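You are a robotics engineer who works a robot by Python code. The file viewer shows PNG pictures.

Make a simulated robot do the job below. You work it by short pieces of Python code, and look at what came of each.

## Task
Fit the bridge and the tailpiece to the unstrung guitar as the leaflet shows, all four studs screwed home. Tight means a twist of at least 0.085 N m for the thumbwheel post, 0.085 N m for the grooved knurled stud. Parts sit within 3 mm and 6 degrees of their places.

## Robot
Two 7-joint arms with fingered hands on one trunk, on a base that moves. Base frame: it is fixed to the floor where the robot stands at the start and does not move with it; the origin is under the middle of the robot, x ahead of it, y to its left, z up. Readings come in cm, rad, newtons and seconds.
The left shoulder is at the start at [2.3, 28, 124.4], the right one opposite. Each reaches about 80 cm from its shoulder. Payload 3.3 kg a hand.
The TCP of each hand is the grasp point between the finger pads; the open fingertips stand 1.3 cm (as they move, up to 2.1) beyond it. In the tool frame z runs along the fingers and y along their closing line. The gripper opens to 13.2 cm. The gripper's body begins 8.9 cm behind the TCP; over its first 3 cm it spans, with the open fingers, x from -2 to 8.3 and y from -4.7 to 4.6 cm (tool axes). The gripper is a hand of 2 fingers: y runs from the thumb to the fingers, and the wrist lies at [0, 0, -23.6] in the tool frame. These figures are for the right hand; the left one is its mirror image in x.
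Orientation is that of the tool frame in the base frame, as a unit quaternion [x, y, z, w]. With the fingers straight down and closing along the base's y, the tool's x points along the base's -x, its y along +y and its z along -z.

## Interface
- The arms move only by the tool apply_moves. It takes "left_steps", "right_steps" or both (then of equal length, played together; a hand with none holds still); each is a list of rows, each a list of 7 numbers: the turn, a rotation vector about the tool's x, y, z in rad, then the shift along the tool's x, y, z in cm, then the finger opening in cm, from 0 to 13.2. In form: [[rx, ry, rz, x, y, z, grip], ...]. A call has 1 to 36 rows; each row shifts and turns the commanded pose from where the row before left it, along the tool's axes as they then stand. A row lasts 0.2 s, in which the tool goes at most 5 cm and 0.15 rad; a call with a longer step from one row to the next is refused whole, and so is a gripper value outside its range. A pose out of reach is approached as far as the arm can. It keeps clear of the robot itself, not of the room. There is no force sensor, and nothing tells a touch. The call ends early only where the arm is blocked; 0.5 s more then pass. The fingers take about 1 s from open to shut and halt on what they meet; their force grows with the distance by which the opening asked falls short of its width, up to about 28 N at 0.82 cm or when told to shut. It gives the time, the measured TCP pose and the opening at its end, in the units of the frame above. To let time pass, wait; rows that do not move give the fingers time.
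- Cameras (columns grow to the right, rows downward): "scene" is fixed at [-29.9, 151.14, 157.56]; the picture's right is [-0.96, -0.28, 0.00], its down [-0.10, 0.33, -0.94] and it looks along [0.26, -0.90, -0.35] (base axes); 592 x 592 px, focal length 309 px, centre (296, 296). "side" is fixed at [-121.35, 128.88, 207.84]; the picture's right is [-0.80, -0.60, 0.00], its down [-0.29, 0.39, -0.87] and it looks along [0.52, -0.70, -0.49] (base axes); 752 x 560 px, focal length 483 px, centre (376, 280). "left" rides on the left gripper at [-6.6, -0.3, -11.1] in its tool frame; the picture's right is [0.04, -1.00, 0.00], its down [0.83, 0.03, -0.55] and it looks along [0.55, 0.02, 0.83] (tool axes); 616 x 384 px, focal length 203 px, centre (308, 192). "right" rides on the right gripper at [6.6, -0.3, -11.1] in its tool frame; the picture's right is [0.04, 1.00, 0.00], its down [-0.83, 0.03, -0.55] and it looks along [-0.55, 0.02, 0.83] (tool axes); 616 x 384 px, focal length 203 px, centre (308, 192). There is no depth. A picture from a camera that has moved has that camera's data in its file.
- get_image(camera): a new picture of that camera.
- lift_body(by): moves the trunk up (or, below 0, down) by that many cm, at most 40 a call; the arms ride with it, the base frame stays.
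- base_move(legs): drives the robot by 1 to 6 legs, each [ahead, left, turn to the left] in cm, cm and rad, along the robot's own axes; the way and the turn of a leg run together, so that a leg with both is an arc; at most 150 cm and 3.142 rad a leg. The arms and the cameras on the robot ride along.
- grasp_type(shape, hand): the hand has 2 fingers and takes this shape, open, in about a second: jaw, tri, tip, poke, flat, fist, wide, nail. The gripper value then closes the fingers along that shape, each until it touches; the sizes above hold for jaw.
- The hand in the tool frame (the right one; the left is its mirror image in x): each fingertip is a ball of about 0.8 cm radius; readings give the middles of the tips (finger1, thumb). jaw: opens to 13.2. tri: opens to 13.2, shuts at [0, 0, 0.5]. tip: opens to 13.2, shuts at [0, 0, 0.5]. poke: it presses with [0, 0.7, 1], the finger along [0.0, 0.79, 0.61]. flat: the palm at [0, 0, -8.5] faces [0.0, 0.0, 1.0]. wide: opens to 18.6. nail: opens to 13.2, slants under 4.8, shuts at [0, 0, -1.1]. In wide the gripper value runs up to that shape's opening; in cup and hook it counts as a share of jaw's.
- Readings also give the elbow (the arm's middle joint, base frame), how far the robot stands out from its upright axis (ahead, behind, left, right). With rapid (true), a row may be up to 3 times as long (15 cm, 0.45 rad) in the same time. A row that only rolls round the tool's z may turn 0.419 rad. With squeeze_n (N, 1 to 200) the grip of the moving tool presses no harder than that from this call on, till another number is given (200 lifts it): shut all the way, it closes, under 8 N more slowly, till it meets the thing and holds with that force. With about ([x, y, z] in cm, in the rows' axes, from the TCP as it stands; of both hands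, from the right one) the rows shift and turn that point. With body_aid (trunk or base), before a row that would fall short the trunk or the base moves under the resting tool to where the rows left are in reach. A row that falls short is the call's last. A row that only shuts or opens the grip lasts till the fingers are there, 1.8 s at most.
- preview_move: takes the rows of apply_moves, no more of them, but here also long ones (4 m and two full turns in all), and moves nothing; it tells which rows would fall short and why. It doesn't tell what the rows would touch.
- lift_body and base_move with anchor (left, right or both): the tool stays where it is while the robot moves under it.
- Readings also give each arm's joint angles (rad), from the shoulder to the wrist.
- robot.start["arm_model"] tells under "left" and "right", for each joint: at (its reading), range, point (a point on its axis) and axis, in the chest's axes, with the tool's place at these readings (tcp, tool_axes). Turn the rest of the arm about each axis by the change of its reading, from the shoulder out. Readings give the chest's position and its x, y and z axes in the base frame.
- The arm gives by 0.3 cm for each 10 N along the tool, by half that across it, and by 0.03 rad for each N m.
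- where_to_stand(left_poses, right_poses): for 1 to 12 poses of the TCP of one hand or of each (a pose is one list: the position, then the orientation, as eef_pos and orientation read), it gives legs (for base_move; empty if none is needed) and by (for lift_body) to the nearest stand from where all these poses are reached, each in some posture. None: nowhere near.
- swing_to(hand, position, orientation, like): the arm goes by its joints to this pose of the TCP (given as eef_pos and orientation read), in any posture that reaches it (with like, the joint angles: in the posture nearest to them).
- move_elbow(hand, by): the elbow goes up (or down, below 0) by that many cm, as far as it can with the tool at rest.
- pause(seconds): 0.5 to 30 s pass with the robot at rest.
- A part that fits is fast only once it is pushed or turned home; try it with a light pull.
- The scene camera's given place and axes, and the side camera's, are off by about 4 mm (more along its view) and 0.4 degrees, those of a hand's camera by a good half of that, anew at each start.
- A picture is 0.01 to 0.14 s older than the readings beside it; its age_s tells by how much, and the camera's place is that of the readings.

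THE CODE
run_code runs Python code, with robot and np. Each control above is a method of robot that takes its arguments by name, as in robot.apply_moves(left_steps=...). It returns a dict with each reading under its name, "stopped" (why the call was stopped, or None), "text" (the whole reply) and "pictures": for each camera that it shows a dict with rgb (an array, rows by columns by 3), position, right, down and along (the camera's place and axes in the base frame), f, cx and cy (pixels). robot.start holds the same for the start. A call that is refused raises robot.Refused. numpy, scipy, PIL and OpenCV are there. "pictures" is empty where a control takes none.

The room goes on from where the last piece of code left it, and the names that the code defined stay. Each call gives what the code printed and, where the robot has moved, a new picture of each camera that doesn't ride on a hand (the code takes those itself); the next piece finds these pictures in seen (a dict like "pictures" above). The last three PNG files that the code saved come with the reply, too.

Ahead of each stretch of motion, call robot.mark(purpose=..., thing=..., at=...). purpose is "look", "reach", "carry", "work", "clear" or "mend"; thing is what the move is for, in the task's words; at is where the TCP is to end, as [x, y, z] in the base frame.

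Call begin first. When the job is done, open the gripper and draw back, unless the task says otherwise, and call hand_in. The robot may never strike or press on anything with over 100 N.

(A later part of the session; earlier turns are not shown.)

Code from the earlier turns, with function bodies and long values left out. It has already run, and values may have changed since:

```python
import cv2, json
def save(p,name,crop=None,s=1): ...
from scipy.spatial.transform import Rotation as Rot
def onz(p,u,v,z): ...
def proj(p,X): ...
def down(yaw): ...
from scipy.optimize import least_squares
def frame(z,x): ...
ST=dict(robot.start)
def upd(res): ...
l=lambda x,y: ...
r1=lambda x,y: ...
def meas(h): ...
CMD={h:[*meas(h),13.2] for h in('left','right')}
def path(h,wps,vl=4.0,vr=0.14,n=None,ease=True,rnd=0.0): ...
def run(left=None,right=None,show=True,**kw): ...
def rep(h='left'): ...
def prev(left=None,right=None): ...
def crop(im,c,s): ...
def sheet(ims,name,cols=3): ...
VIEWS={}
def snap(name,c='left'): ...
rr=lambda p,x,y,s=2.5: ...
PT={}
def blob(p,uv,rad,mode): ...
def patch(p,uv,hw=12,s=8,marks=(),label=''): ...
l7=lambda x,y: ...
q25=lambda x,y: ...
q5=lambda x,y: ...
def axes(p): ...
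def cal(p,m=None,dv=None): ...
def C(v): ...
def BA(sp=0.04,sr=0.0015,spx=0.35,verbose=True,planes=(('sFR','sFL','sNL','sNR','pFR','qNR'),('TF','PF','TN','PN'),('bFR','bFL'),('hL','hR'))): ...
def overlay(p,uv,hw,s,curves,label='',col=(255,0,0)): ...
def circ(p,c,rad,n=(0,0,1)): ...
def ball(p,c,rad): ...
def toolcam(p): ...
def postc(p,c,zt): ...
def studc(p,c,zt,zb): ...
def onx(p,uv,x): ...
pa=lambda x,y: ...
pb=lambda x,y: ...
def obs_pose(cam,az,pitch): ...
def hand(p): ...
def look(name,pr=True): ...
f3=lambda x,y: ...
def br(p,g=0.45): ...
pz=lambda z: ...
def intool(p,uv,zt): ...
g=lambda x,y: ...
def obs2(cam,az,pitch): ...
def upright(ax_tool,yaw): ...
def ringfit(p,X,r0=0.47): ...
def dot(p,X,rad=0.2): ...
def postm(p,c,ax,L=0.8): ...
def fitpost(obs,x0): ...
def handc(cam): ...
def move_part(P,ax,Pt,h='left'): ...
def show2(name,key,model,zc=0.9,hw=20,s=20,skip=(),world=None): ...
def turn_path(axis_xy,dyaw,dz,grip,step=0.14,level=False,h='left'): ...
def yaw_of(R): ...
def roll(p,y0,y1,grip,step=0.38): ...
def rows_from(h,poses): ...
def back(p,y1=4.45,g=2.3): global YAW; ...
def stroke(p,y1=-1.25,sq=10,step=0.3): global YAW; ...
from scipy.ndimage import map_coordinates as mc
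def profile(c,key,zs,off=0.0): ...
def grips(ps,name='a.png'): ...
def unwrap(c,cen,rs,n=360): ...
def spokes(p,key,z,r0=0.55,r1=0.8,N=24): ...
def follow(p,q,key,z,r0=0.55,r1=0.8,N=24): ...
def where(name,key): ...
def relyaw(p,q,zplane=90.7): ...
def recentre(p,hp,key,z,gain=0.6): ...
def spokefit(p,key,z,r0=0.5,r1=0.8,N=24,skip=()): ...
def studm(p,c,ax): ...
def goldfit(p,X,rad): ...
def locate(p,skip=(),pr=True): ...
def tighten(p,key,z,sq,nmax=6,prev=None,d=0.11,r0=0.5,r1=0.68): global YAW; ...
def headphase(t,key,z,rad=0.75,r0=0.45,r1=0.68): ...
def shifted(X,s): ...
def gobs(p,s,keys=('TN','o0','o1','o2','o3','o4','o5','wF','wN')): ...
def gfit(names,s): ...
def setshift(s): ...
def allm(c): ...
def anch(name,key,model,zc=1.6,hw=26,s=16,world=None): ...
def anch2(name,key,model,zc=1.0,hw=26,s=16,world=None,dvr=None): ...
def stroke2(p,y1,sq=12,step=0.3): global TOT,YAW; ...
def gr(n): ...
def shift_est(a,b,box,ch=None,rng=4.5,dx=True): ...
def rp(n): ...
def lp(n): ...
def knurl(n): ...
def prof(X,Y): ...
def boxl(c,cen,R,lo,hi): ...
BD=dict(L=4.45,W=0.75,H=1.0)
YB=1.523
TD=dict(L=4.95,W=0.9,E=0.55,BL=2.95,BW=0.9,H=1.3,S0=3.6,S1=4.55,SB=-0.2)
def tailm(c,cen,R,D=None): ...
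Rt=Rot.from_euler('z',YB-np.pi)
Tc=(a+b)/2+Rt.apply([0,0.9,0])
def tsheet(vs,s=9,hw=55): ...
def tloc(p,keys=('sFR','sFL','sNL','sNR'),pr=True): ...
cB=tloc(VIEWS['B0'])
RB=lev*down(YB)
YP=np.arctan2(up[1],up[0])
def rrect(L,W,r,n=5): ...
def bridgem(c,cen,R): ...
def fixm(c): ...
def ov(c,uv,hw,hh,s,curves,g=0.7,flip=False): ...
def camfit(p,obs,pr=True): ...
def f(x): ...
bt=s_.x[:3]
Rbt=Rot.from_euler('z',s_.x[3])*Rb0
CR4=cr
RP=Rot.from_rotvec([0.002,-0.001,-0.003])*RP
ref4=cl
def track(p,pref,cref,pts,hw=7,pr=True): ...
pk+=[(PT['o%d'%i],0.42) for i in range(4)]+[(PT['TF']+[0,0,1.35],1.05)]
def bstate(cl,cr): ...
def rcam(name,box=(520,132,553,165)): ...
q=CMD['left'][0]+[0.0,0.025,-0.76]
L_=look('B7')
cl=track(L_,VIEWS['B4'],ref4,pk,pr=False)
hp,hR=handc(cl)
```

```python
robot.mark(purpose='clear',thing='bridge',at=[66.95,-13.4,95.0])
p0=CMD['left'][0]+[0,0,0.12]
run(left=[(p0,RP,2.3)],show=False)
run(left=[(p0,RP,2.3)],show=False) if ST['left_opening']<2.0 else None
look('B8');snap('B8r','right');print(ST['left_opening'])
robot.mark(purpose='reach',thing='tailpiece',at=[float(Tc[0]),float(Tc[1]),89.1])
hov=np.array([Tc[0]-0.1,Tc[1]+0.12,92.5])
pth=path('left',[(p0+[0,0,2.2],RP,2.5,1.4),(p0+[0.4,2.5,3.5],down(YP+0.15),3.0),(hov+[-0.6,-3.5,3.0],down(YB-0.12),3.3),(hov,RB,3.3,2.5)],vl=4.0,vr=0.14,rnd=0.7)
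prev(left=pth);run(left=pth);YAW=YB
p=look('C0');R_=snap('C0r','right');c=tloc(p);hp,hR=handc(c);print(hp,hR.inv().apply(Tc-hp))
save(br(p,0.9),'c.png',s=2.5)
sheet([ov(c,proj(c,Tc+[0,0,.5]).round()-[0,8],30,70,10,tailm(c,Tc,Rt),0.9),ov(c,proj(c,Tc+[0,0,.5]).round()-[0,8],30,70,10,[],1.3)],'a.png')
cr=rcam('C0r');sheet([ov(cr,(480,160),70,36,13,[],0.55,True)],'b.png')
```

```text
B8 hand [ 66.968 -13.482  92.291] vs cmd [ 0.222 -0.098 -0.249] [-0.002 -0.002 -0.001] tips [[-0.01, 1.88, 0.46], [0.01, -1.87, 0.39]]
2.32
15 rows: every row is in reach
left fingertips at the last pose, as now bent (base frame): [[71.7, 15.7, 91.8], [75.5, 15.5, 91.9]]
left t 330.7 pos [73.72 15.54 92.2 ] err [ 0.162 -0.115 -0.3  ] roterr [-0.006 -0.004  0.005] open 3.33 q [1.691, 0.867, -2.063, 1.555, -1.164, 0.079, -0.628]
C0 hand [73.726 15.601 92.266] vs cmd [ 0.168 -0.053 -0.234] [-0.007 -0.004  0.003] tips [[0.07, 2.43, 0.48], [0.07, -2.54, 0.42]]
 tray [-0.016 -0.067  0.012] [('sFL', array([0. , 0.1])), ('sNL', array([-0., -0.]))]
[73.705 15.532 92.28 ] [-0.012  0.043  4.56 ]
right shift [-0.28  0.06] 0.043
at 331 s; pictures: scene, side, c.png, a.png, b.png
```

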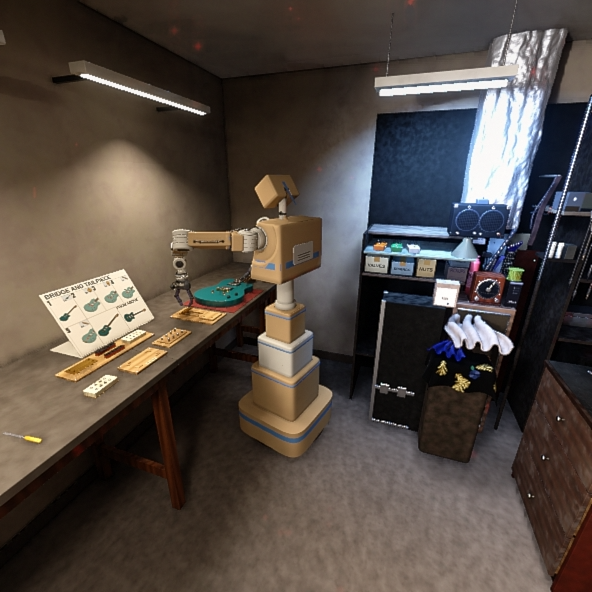

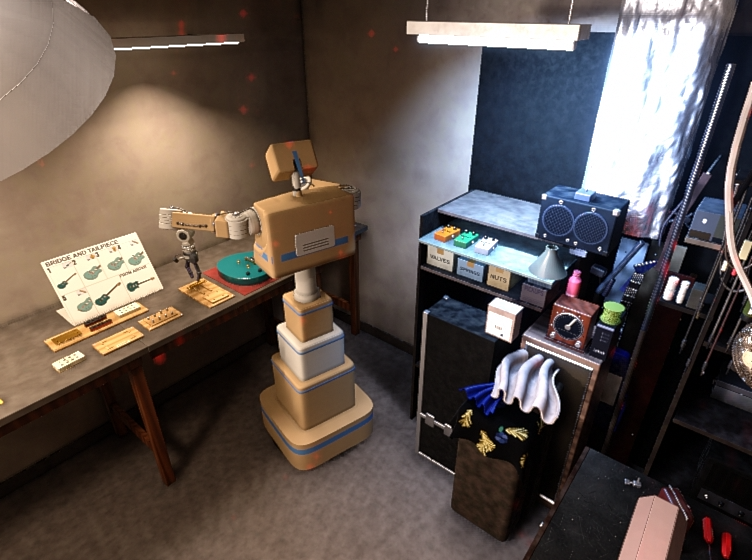

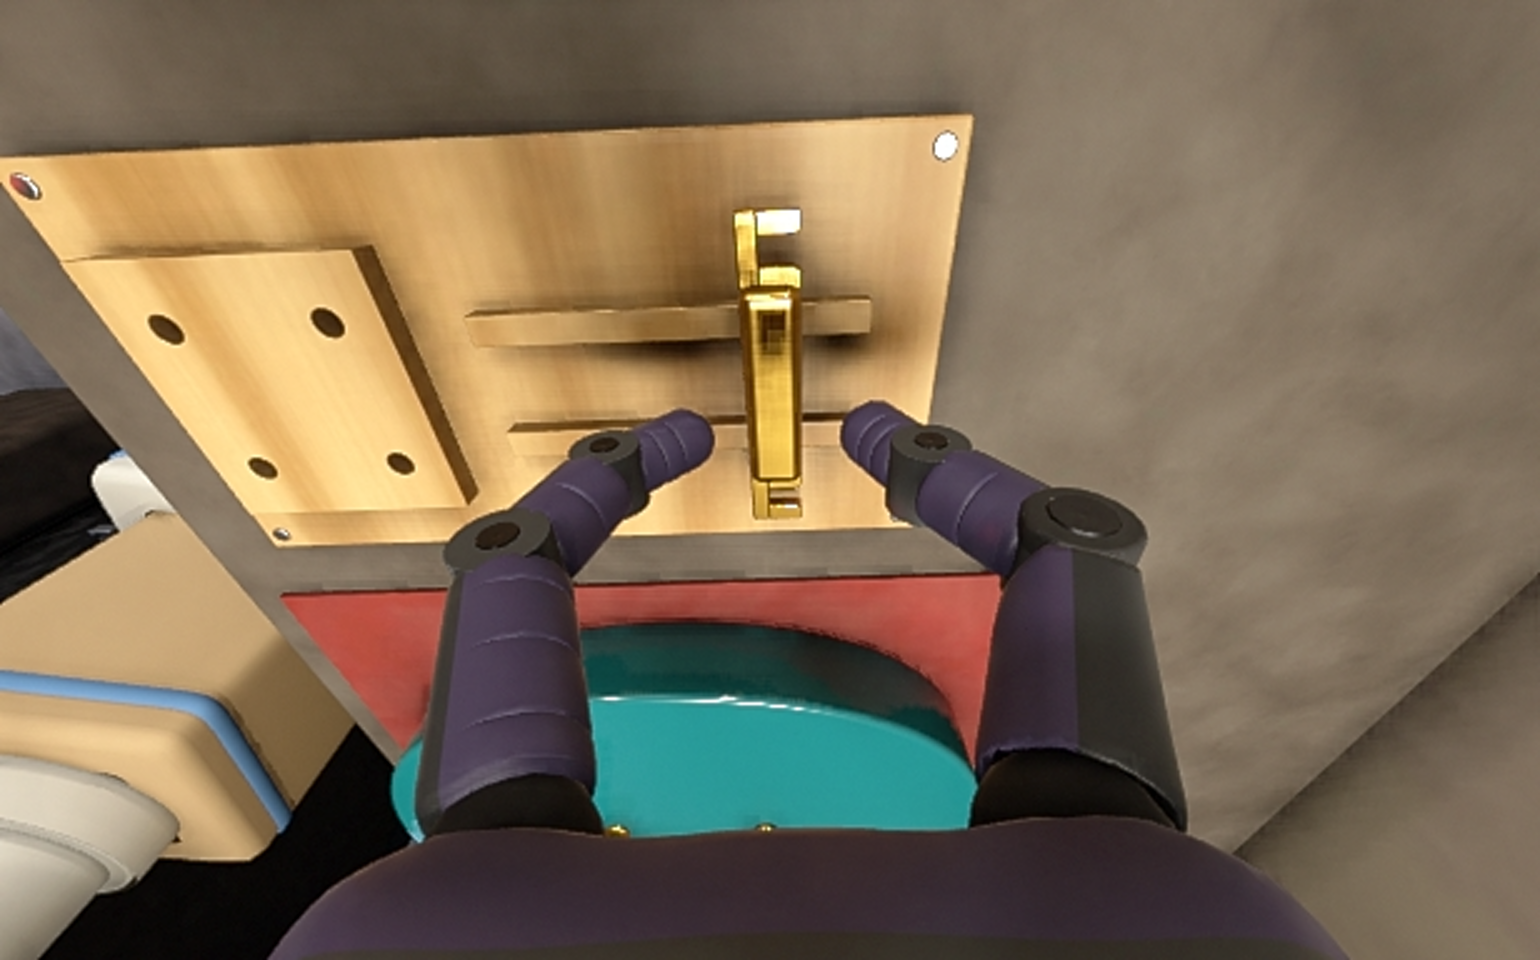

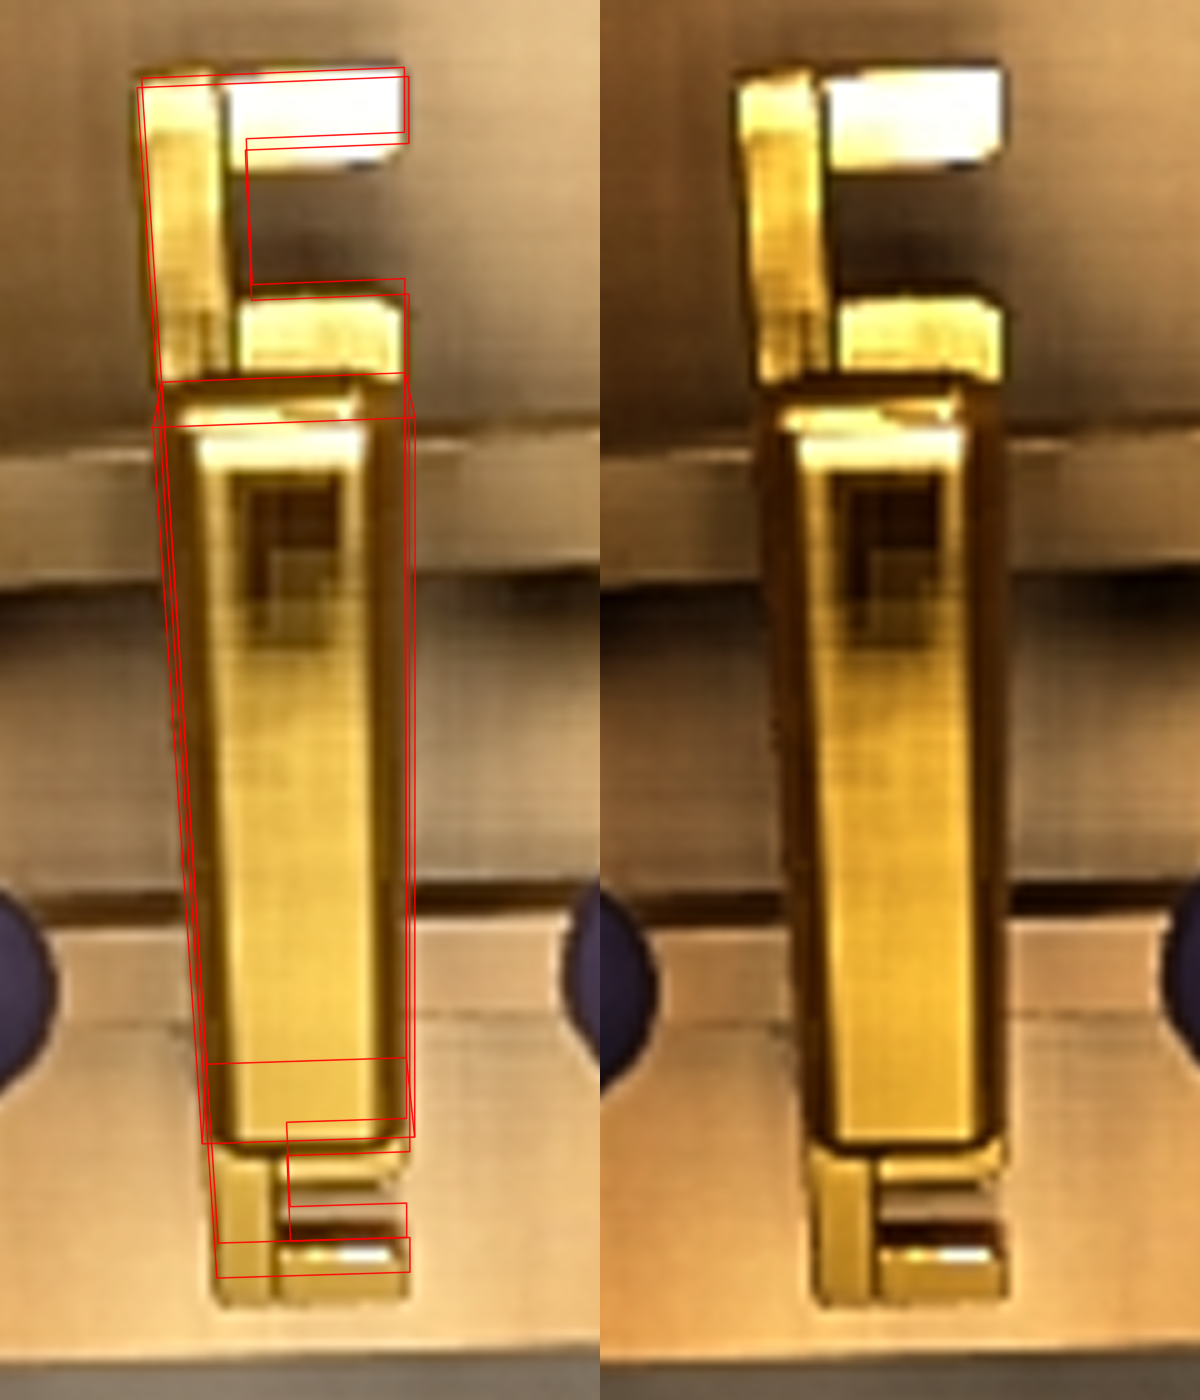

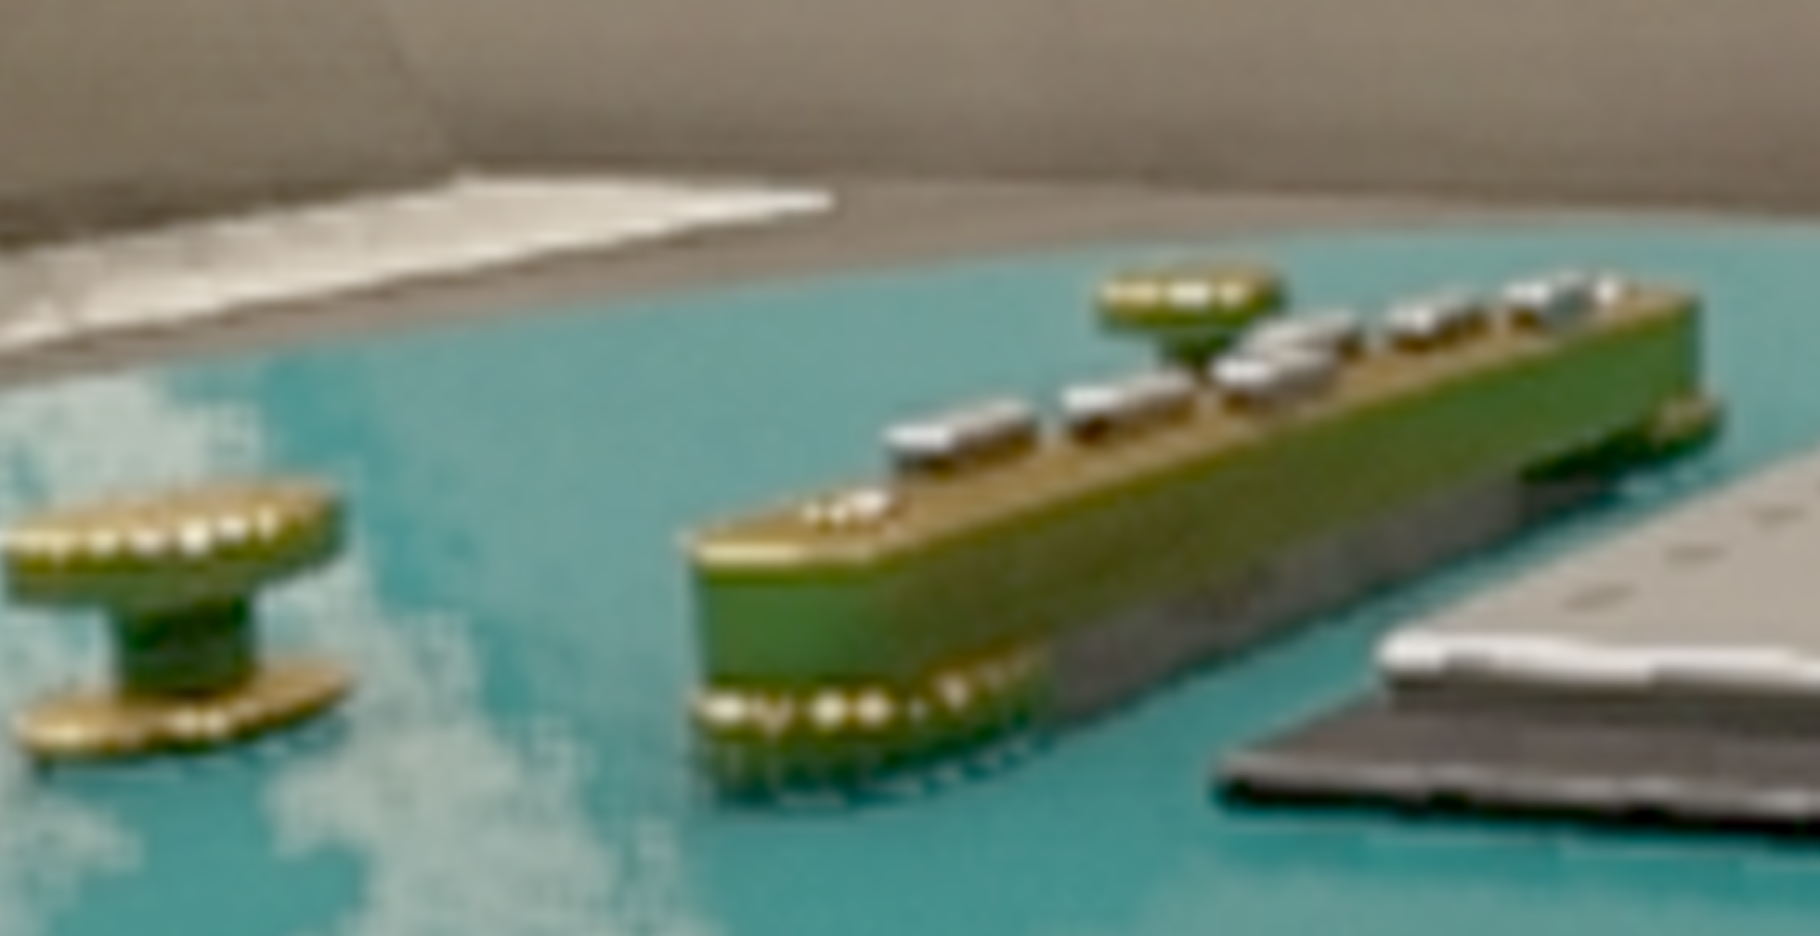

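```python
cC=c;u0,v0=proj(c,Tc+[0,0,.5]).round()-[0,8]
P_=lambda X,Y:(u0-30+X/10,v0-70+Y/10)
for z in(88.2,88.3,88.4):
    g=lambda X,Y:Rt.inv().apply(onz(cC,*P_(X,Y),z)-Tc)[:2].round(2)
    print(z,'ends',g(310,73),g(310,1303),'slot near',g(310,166),g(310,299),'slot far',g(340,1183),g(340,1247),'back',g(230,230),g(277,1215),'sides',g(138,100),g(405,100),g(215,1280),g(408,1280))
print(np.linalg.norm(PT['TF']-PT['TN']))
ims=[]
for n,c_,X in(('B0',cB,[-4.1,0,.4]),('C0',cC,[-4.1,0,.4]),('X0',tloc(VIEWS['X0']),[4.1,0,.4]),('X3',tloc(VIEWS['X3']),[4.1,0,.4]),('M1',tloc(VIEWS['M1']),[4.1,0,.4]),('L5',C('L5'),[-4.1,0,.4])):
    u=proj(c_,Tc+Rt.apply(X)).round();ims.append(patch(br(c_,1.1),u,22,14,label=n+str(u)))
sheet(ims,'a.png',3)
```

```text
88.2 ends [-4.99  0.25] [ 5.33 -0.04] slot near [-4.43  0.23] [-3.58  0.21] slot far [3.96 0.27] [4.69 0.26] back [-4.05 -0.33] [ 4.3  -0.31] sides [-4.87 -0.9 ] [-4.8   0.88] [ 5.02 -0.92] [5.09 0.89]
88.3 ends [-5.    0.25] [ 5.25 -0.04] slot near [-4.44  0.23] [-3.6   0.21] slot far [3.9  0.27] [4.61 0.25] back [-4.06 -0.33] [ 4.23 -0.31] sides [-4.88 -0.9 ] [-4.82  0.87] [ 4.95 -0.92] [5.02 0.88]
88.4 ends [-5.01  0.25] [ 5.18 -0.04] slot near [-4.46  0.23] [-3.62  0.21] slot far [3.83 0.27] [4.54 0.25] back [-4.08 -0.32] [ 4.16 -0.31] sides [-4.89 -0.89] [-4.83  0.87] [ 4.87 -0.91] [4.94 0.87]
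8.181297449782326
 tray [ 0.022 -0.041  0.021] [('sNL', array([-0. , -0.1])), ('sNR', array([-0. ,  0.1]))]
 tray [ 0.074 -0.046  0.157] [('sNL', array([ 0. , -0.1])), ('sNR', array([-0. ,  0.1]))]
 tray [-0.014 -0.065 -0.184] [('sFR', array([-0.5,  0.4])), ('sFL', array([ 0.2, -0.1])), ('sNL', array([-0.2,  0. ])), ('sNR', array([ 0.5, -1.7]))]
at 331 s; pictures: a.png
```

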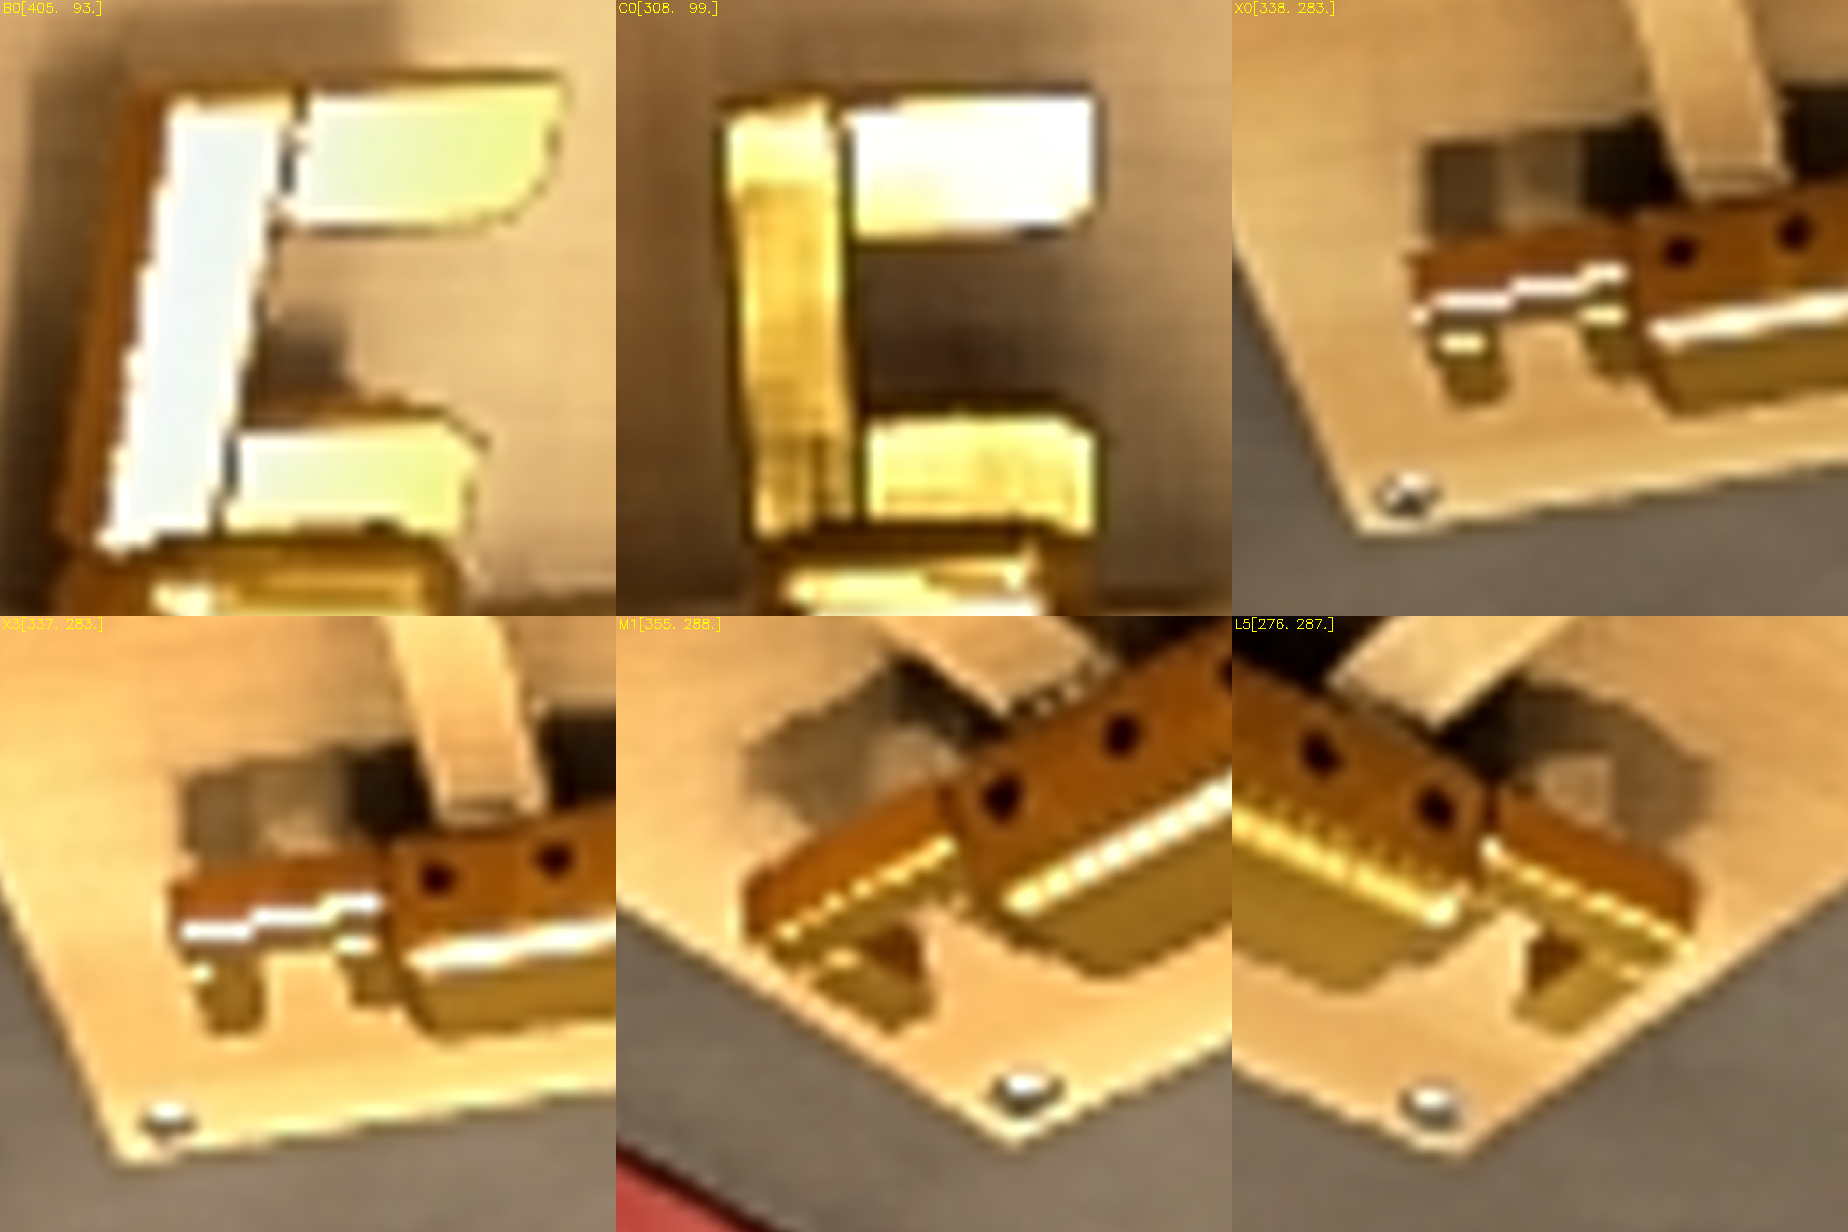

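```python
Tc=Tc+Rt.apply([0.08,-0.01,0]);Tc[2]=87.8
TD.update(L=5.1,W=0.89,E=0.6,BL=3.05,BW=0.89,H=1.25,S0=3.69,S1=4.49,SB=-0.35)
g0=CMD['left'][0]+(np.array([Tc[0],Tc[1],89.18])-hp)+RB.apply([0,-0.04,0])
RT_=Rot.from_rotvec([0.003,0.002,-0.003])*RB
run(left=path('left',[(g0+[0,0,1.3],RT_,3.1),(g0,RT_,2.8)],vl=1.2))
p=look('C1');c=tloc(p);hp,hR=handc(c);print('hand',hp,'tail in tool',hR.inv().apply(Tc-hp),(hR*down(YB).inv()).as_rotvec())
sheet([ov(c,(311,158),45,78,9,tailm(c,Tc,Rt)+[proj(c,hp+hR.apply([0,0,0.13]))],0.9),ov(c,(311,158),45,78,9,[],1.2)],'a.png')
```

```text
left t 332.0 pos [73.64 15.7  89.19] err [ 0.103  0.124 -0.21 ] roterr [-0.001 -0.003  0.008] open 2.71 q [1.607, 0.834, -2.073, 1.494, -1.101, 0.052, -0.646]
C1 hand [73.729 15.654 89.111] vs cmd [ 0.192  0.078 -0.289] [-0.003 -0.001  0.005] tips [[-0.01, 2.03, 0.46], [0.0, -2.16, 0.47]]
 tray [-0.037  0.069 -0.229] [('sFR', array([-0., -0.]))]
hand [73.69  15.727 88.879] tail in tool [0.279 0.026 1.078] [0.005 0.006 0.002]
at 332 s; pictures: scene, side, a.png
```

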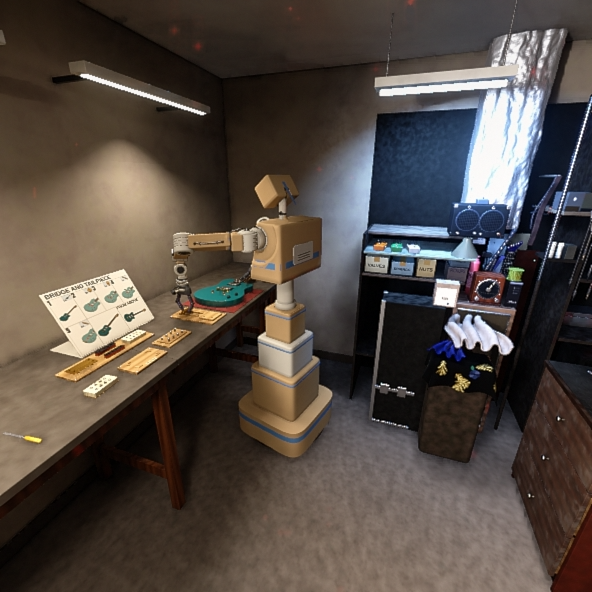

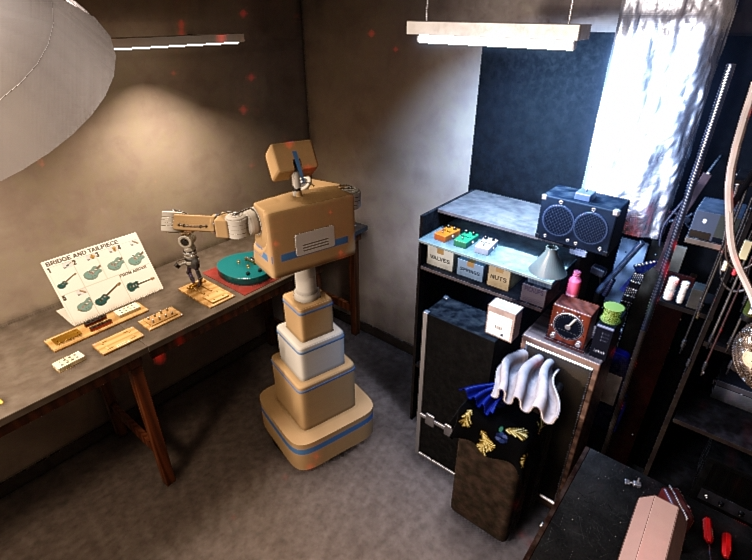

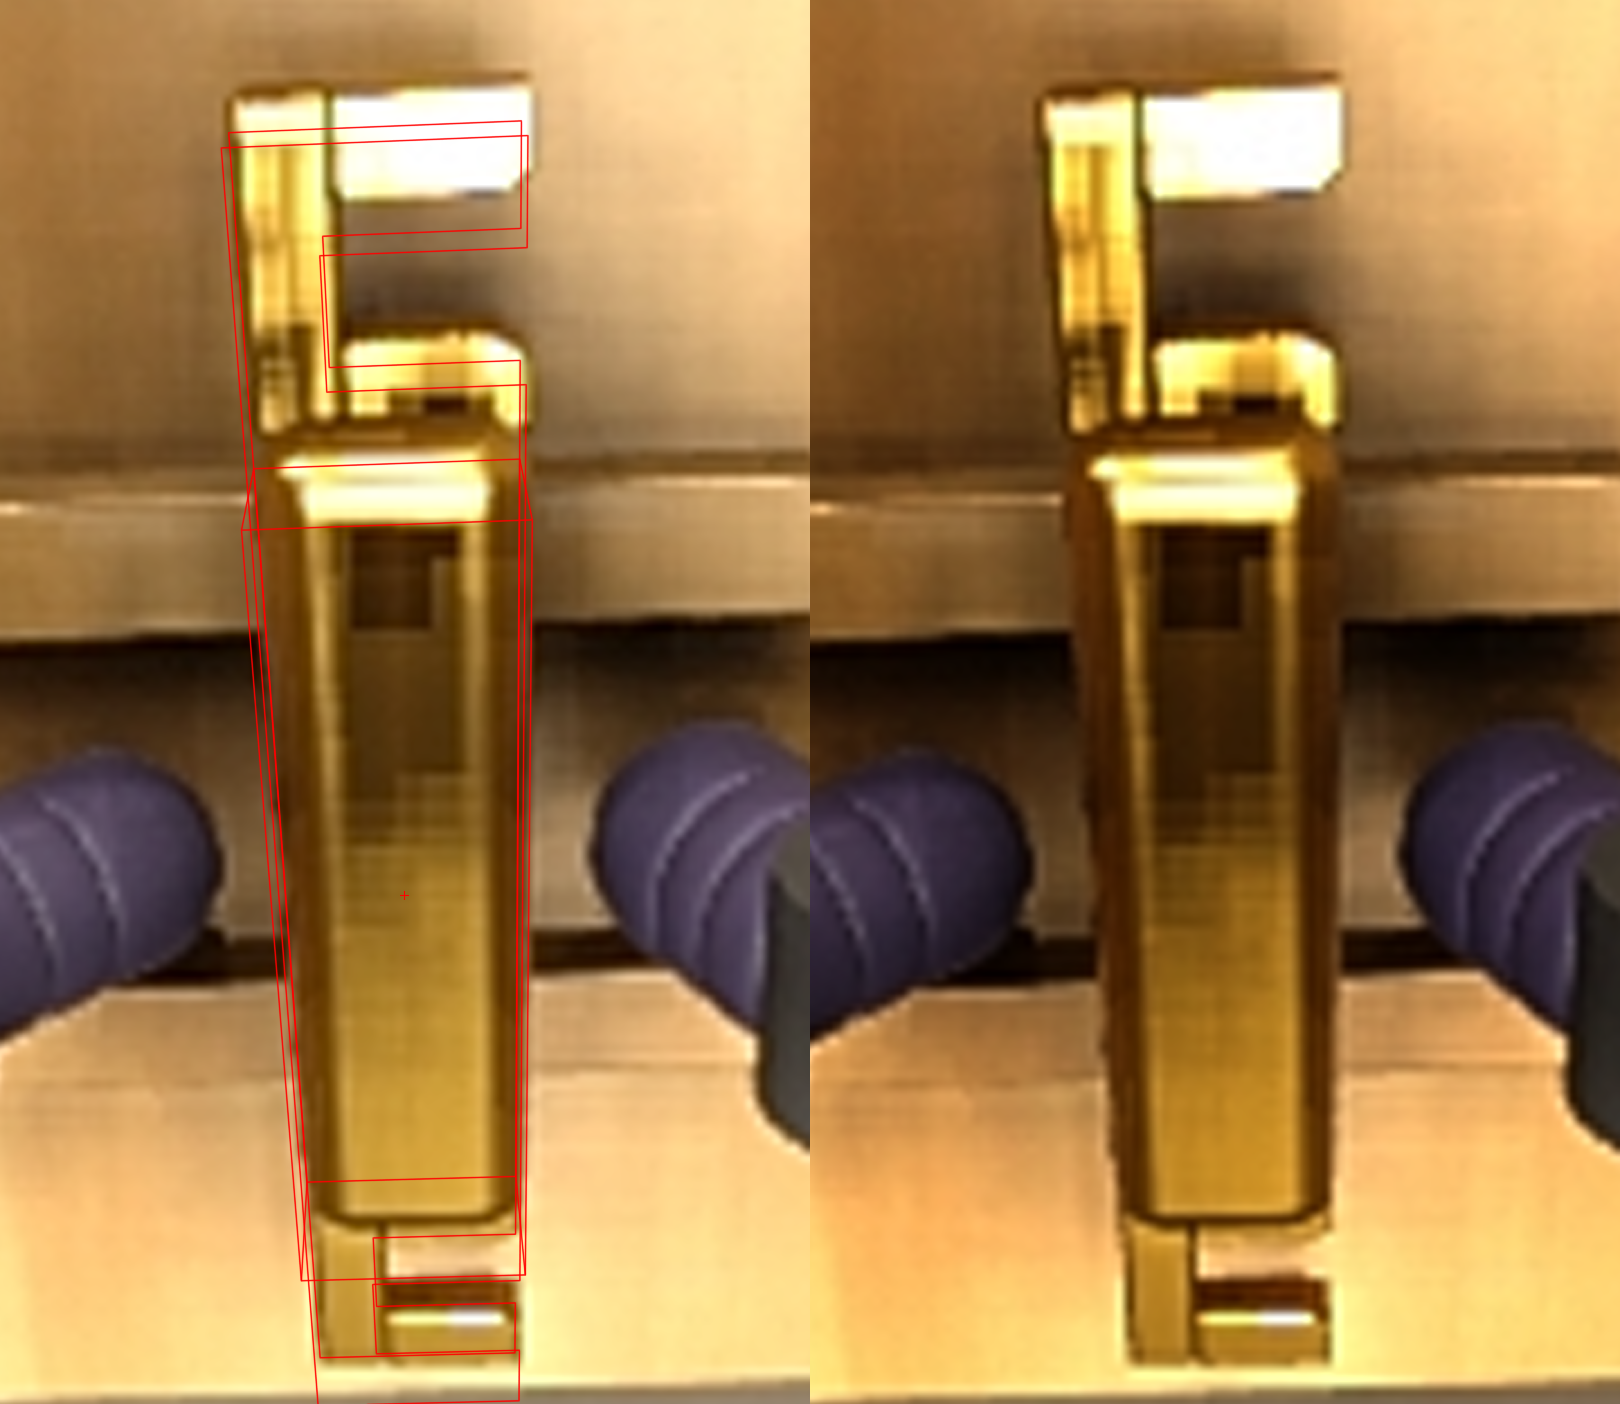

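```python
def edgefit(t,obs,x0,R0,free_tilt=False,pr=True):
    """obs: (point on the part, direction of the edge, u, v): distances across the edges"""
    def pose(x): return x[:3],R0*Rot.from_rotvec(x[3:])
    def f(x):
        cen,R=pose(x);e=[]
        for X,D,u,v in obs:
            a=proj(t,cen+R.apply(X));b=proj(t,cen+R.apply(np.array(X)+0.3*np.array(D)));d=(b-a)/np.linalg.norm(b-a)
            e.append(((u-a[0])*d[1]-(v-a[1])*d[0])/0.4)
        return np.r_[e,x[3]/0.003,x[4]/(0.05 if free_tilt else 0.003)]
    s_=least_squares(f,np.r_[x0,0,0,0])
    if pr: print('fit',s_.x,(s_.fun[:-2]*0.4).round(1))
    return pose(s_.x)
def tobs(P_,ne,no,ni,fo,fe,l1,r1,l2,r2):
    E=TD['E'];y=(0,1,0);x=(1,0,0)
    return [((-5.09,.25,E),y,*P_(*ne)),((-4.54,.25,E),y,*P_(*no)),((-3.70,.25,E),y,*P_(*ni)),((4.46,.25,E),y,*P_(*fo)),((5.10,.25,E),y,*P_(*fe)),
            ((-4.9,-.885,E),x,*P_(*l1)),((-4.9,.885,E),x,*P_(*r1)),((4.9,-.885,E),x,*P_(*l2)),((4.9,.885,E),x,*P_(*r2))]
P_=lambda X,Y:(266+X/9,80+Y/9)
t=toolcam(VIEWS['C1']);hR1=hand(VIEWS['C1'])[1]
tt,Rtt=edgefit(t,tobs(P_,(430,87),(430,194),(430,340),(450,1312),(450,1362),(229,120),(533,120),(319,1340),(520,1340)),[0,0,1.3],hR1.inv()*Rt)
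print(tt,hp,hand(VIEWS['C1'])[0]+hR1.apply(tt),Tc)
sheet([ov(t,(311,158),45,78,9,tailm(t,tt,Rtt)+[proj(t,[0,0,0.13])],0.9)],'a.png')
```

```text
fit [ 0.037 -0.009  1.299 -0.     0.001 -0.001] [ 0.3 -0.2 -0.3 -0.1  0.3 -0.1  0.1  0.  -0. ]
[ 0.037 -0.009  1.299] [73.69  15.727 88.879] [73.729 15.623 87.812] [73.644 15.455 87.8  ]
at 332 s; pictures: a.png
```

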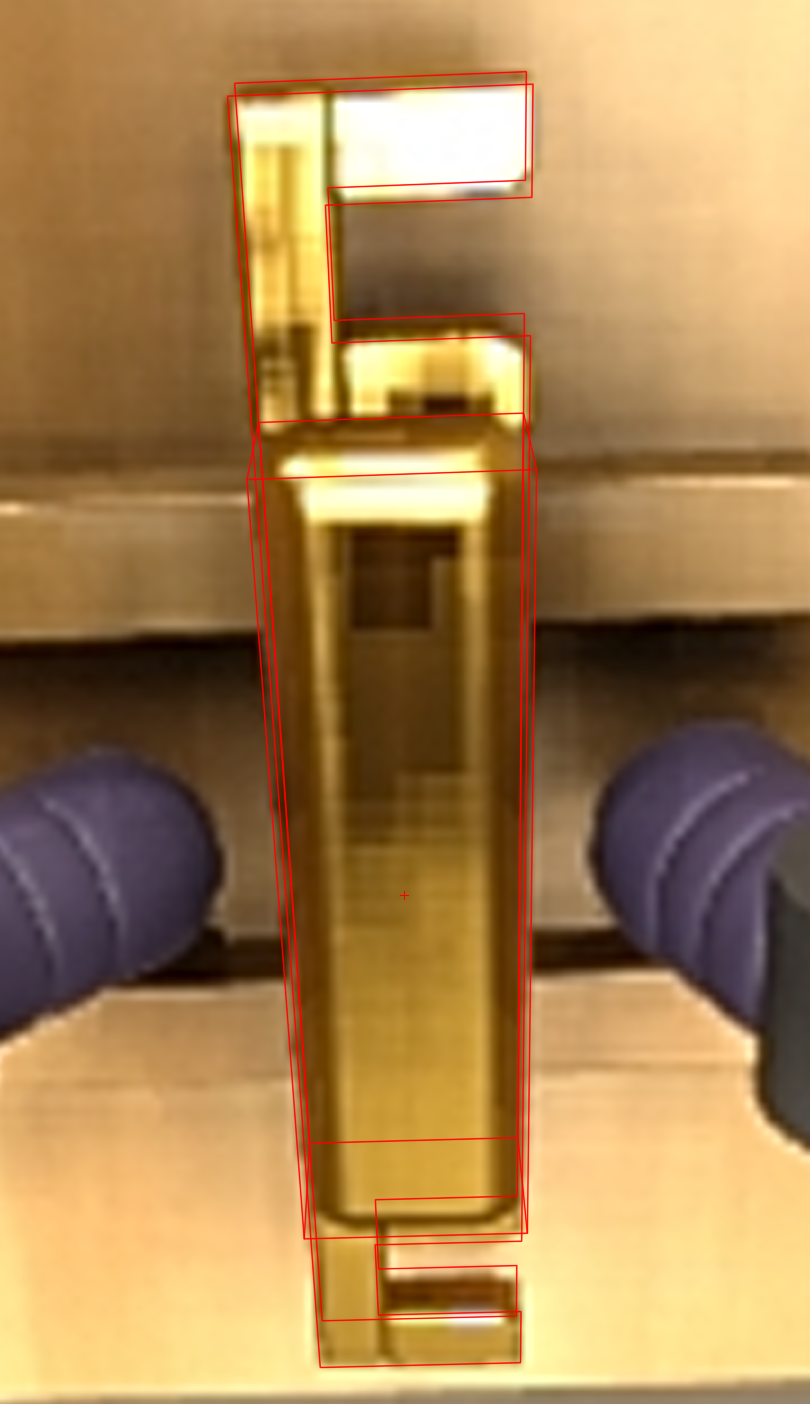

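```python
g1=g0+[0,-0.03,0.13]
run(left=[(g1,RT_,2.3)],show=False)
run(left=[(g1,RT_,0)],squeeze_n=18)
p2=look('C2')
robot.mark(purpose='carry',thing='tailpiece',at=[67.3,-8.8,92.45])
if 1.1<ST['left_opening']<2.0:
    run(left=path('left',[(g1+[0,0,2.6],RT_,0)],vl=0.9))
p3=look('C3')
sheet([ov(toolcam(q),(311,158),35,78,9,tailm(t,tt+[0,0,0.13],Rtt),0.9) for q in(p2,p3)],'a.png')
```

```text
left t 334.6 pos [73.55 15.4  89.23] err [ 0.013 -0.146 -0.3  ] roterr [-0.001 -0.003  0.008] open 1.33 q [1.611, 0.834, -2.07, 1.503, -1.105, 0.051, -0.639]
C2 hand [73.624 15.331 89.312] vs cmd [ 0.087 -0.214 -0.218] [-0.003 -0.002  0.005] tips [[0.03, 1.36, 0.55], [-0.02, -1.34, 0.43]]
left t 335.8 pos [73.56 15.46 91.97] err [ 0.023 -0.086 -0.16 ] roterr [-0.002 -0.007  0.008] open 1.28 q [1.676, 0.859, -2.049, 1.55, -1.173, 0.068, -0.623]
C3 hand [73.684 15.428 91.903] vs cmd [ 0.147 -0.118 -0.227] [-0.004 -0.004  0.005] tips [[0.03, 1.36, 0.55], [-0.02, -1.34, 0.43]]
at 336 s; pictures: scene, side, a.png
```

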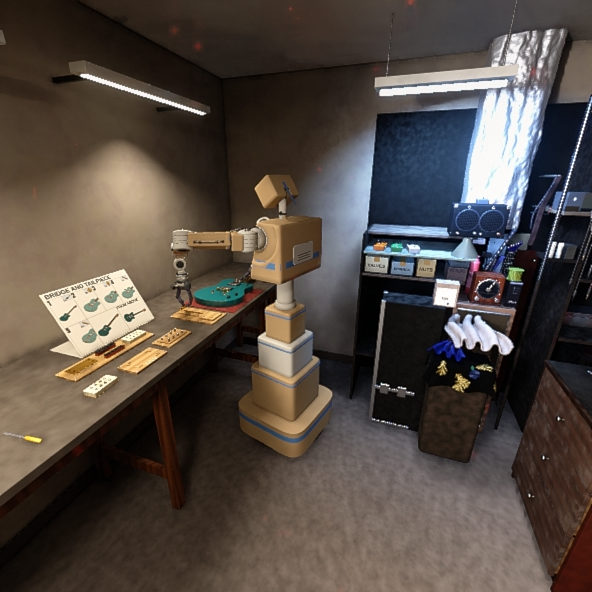

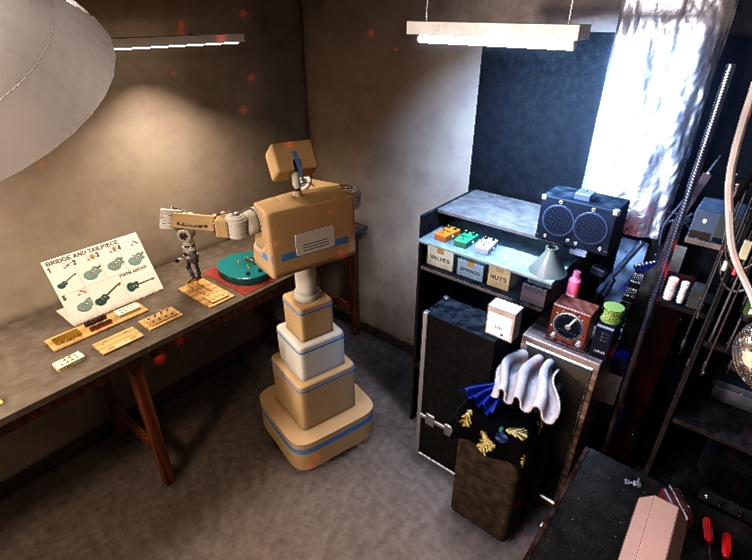

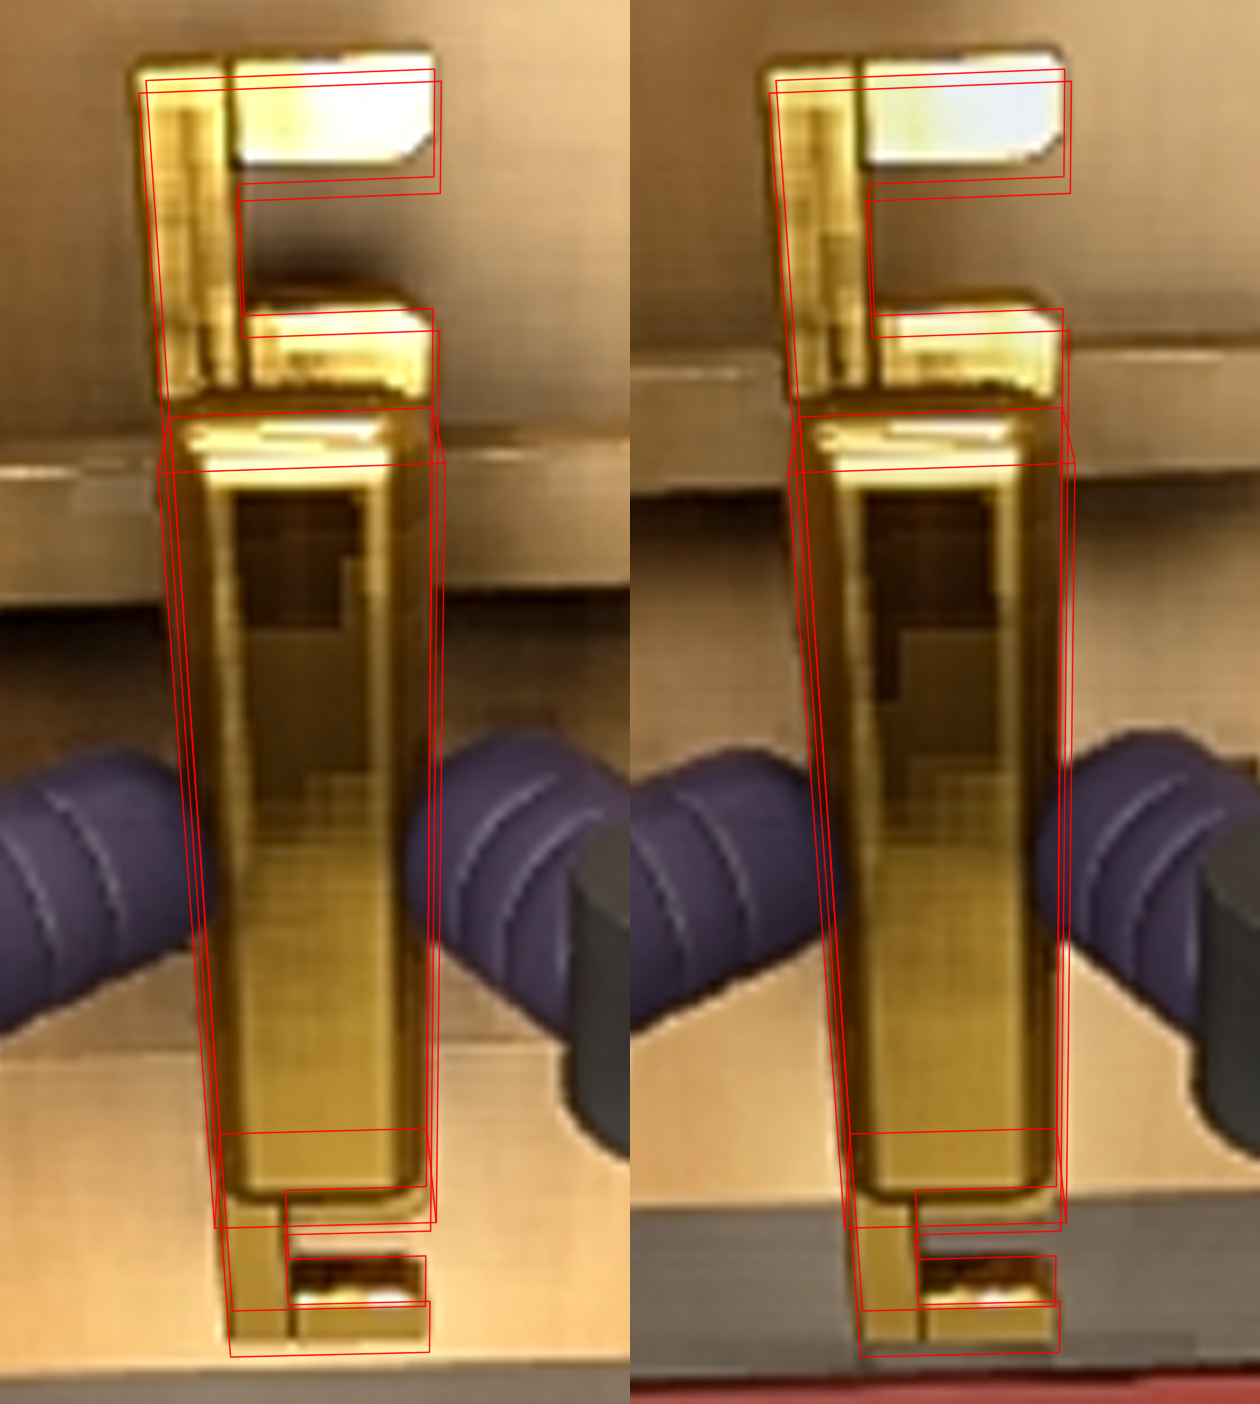

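```python
P_=lambda X,Y:(276+X/9,80+Y/9)
t=toolcam(VIEWS['C3']);hR2=hand(VIEWS['C2'])[1]
tt,Rtt=edgefit(t,tobs(P_,(340,57),(320,163),(330,310),(350,1293),(350,1342),(133,100),(436,100),(226,1320),(426,1320)),[0,0,1.4],hR2.inv()*Rt)
Tm=(PT['TF']+PT['TN'])/2;ut=PT['TF']-PT['TN'];YT=np.arctan2(ut[1],ut[0]);RG=Rot.from_euler('z',YT-np.pi);print(Tm,YT)
Rh=RG*Rtt.inv();print('hand rot vs down',(Rh*down(YT).inv()).as_rotvec())
RC=Rot.from_rotvec([0.004,0.002,-0.003])*Rh
cen=Tm+RG.apply([0,-2.15,0])+[0,0,0.25+0.45]
tgt=cen-Rh.apply(tt)-np.array([0.15,-0.08,-0.2]);print(tgt)
p0=CMD['left'][0].copy()
pth=path('left',[(p0+[-0.6,-2.5,3.6],down(YB-0.25),0),(tgt+[0.3,2.0,2.6],down(YT+0.1),0),(tgt,RC,0,1.6)],vl=3.5,vr=0.14,rnd=0.7)
pr_=path('right',[(CMD['right'][0]+[0,4.5,0],CMD['right'][1],0.6)],n=len(pth)-3)
prev(left=pth,right=pr_);run(left=pth,right=pr_);YAW=YT
L_=look('C4');R_=snap('C4r','right')
save(br(L_,0.7),'a.png',s=2.5);save(np.rot90(br(R_,0.55)['rgb'],2),'b.png',crop=(40,130,280,280),s=6.5)
```

```text
fit [-0.118  0.021  1.388 -0.     0.    -0.   ] [ 0.2 -0.1 -0.1 -0.3  0.3 -0.1  0.1  0.1 -0.1]
[67.275 -8.934 90.777] -0.06482955142582271
hand rot vs down [ 0.005 -0.004  0.002]
[67.139 -6.729 93.065]
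14 rows: right hand would fall short: row 7, 8, 9, 10 (row 7: the arm would meet the robot's body; short by 0.5 cm and 0.0 rad; another posture of the arm reaches the last pose; with body_aid the robot looks for a place from which the rows are in reach)
left fingertips at the last pose, as now bent (base frame): [[67.3, -5.4, 92.4], [67.2, -8.2, 92.4]]
right fingertips at the last pose, as now bent (base frame): [[59.8, -22.5, 95.3], [59.8, -24.7, 95.3]]
left t 337.5 pos [70.28  3.8  95.61] err [ 3.141 10.529  2.545] roterr [-0.007 -0.003  0.7  ] open 1.27 q [1.801, 0.592, -2.061, 1.726, -1.183, 0.12, -1.091]
right t 337.5 pos [ 59.44 -25.81  95.68] err [-0.374 -2.226 -0.187] roterr [0.    0.029 0.017] open 0.53 q [1.644, -0.311, -2.244, 2.039, -1.482, -1.004, 2.323]
C4 hand [70.254  3.638 95.467] vs cmd [ 3.115 10.366  2.402] [-0.009 -0.001  0.701] tips [[0.03, 1.36, 0.55], [-0.02, -1.34, 0.43]]
at 338 s; pictures: scene, side, a.png, b.png
```

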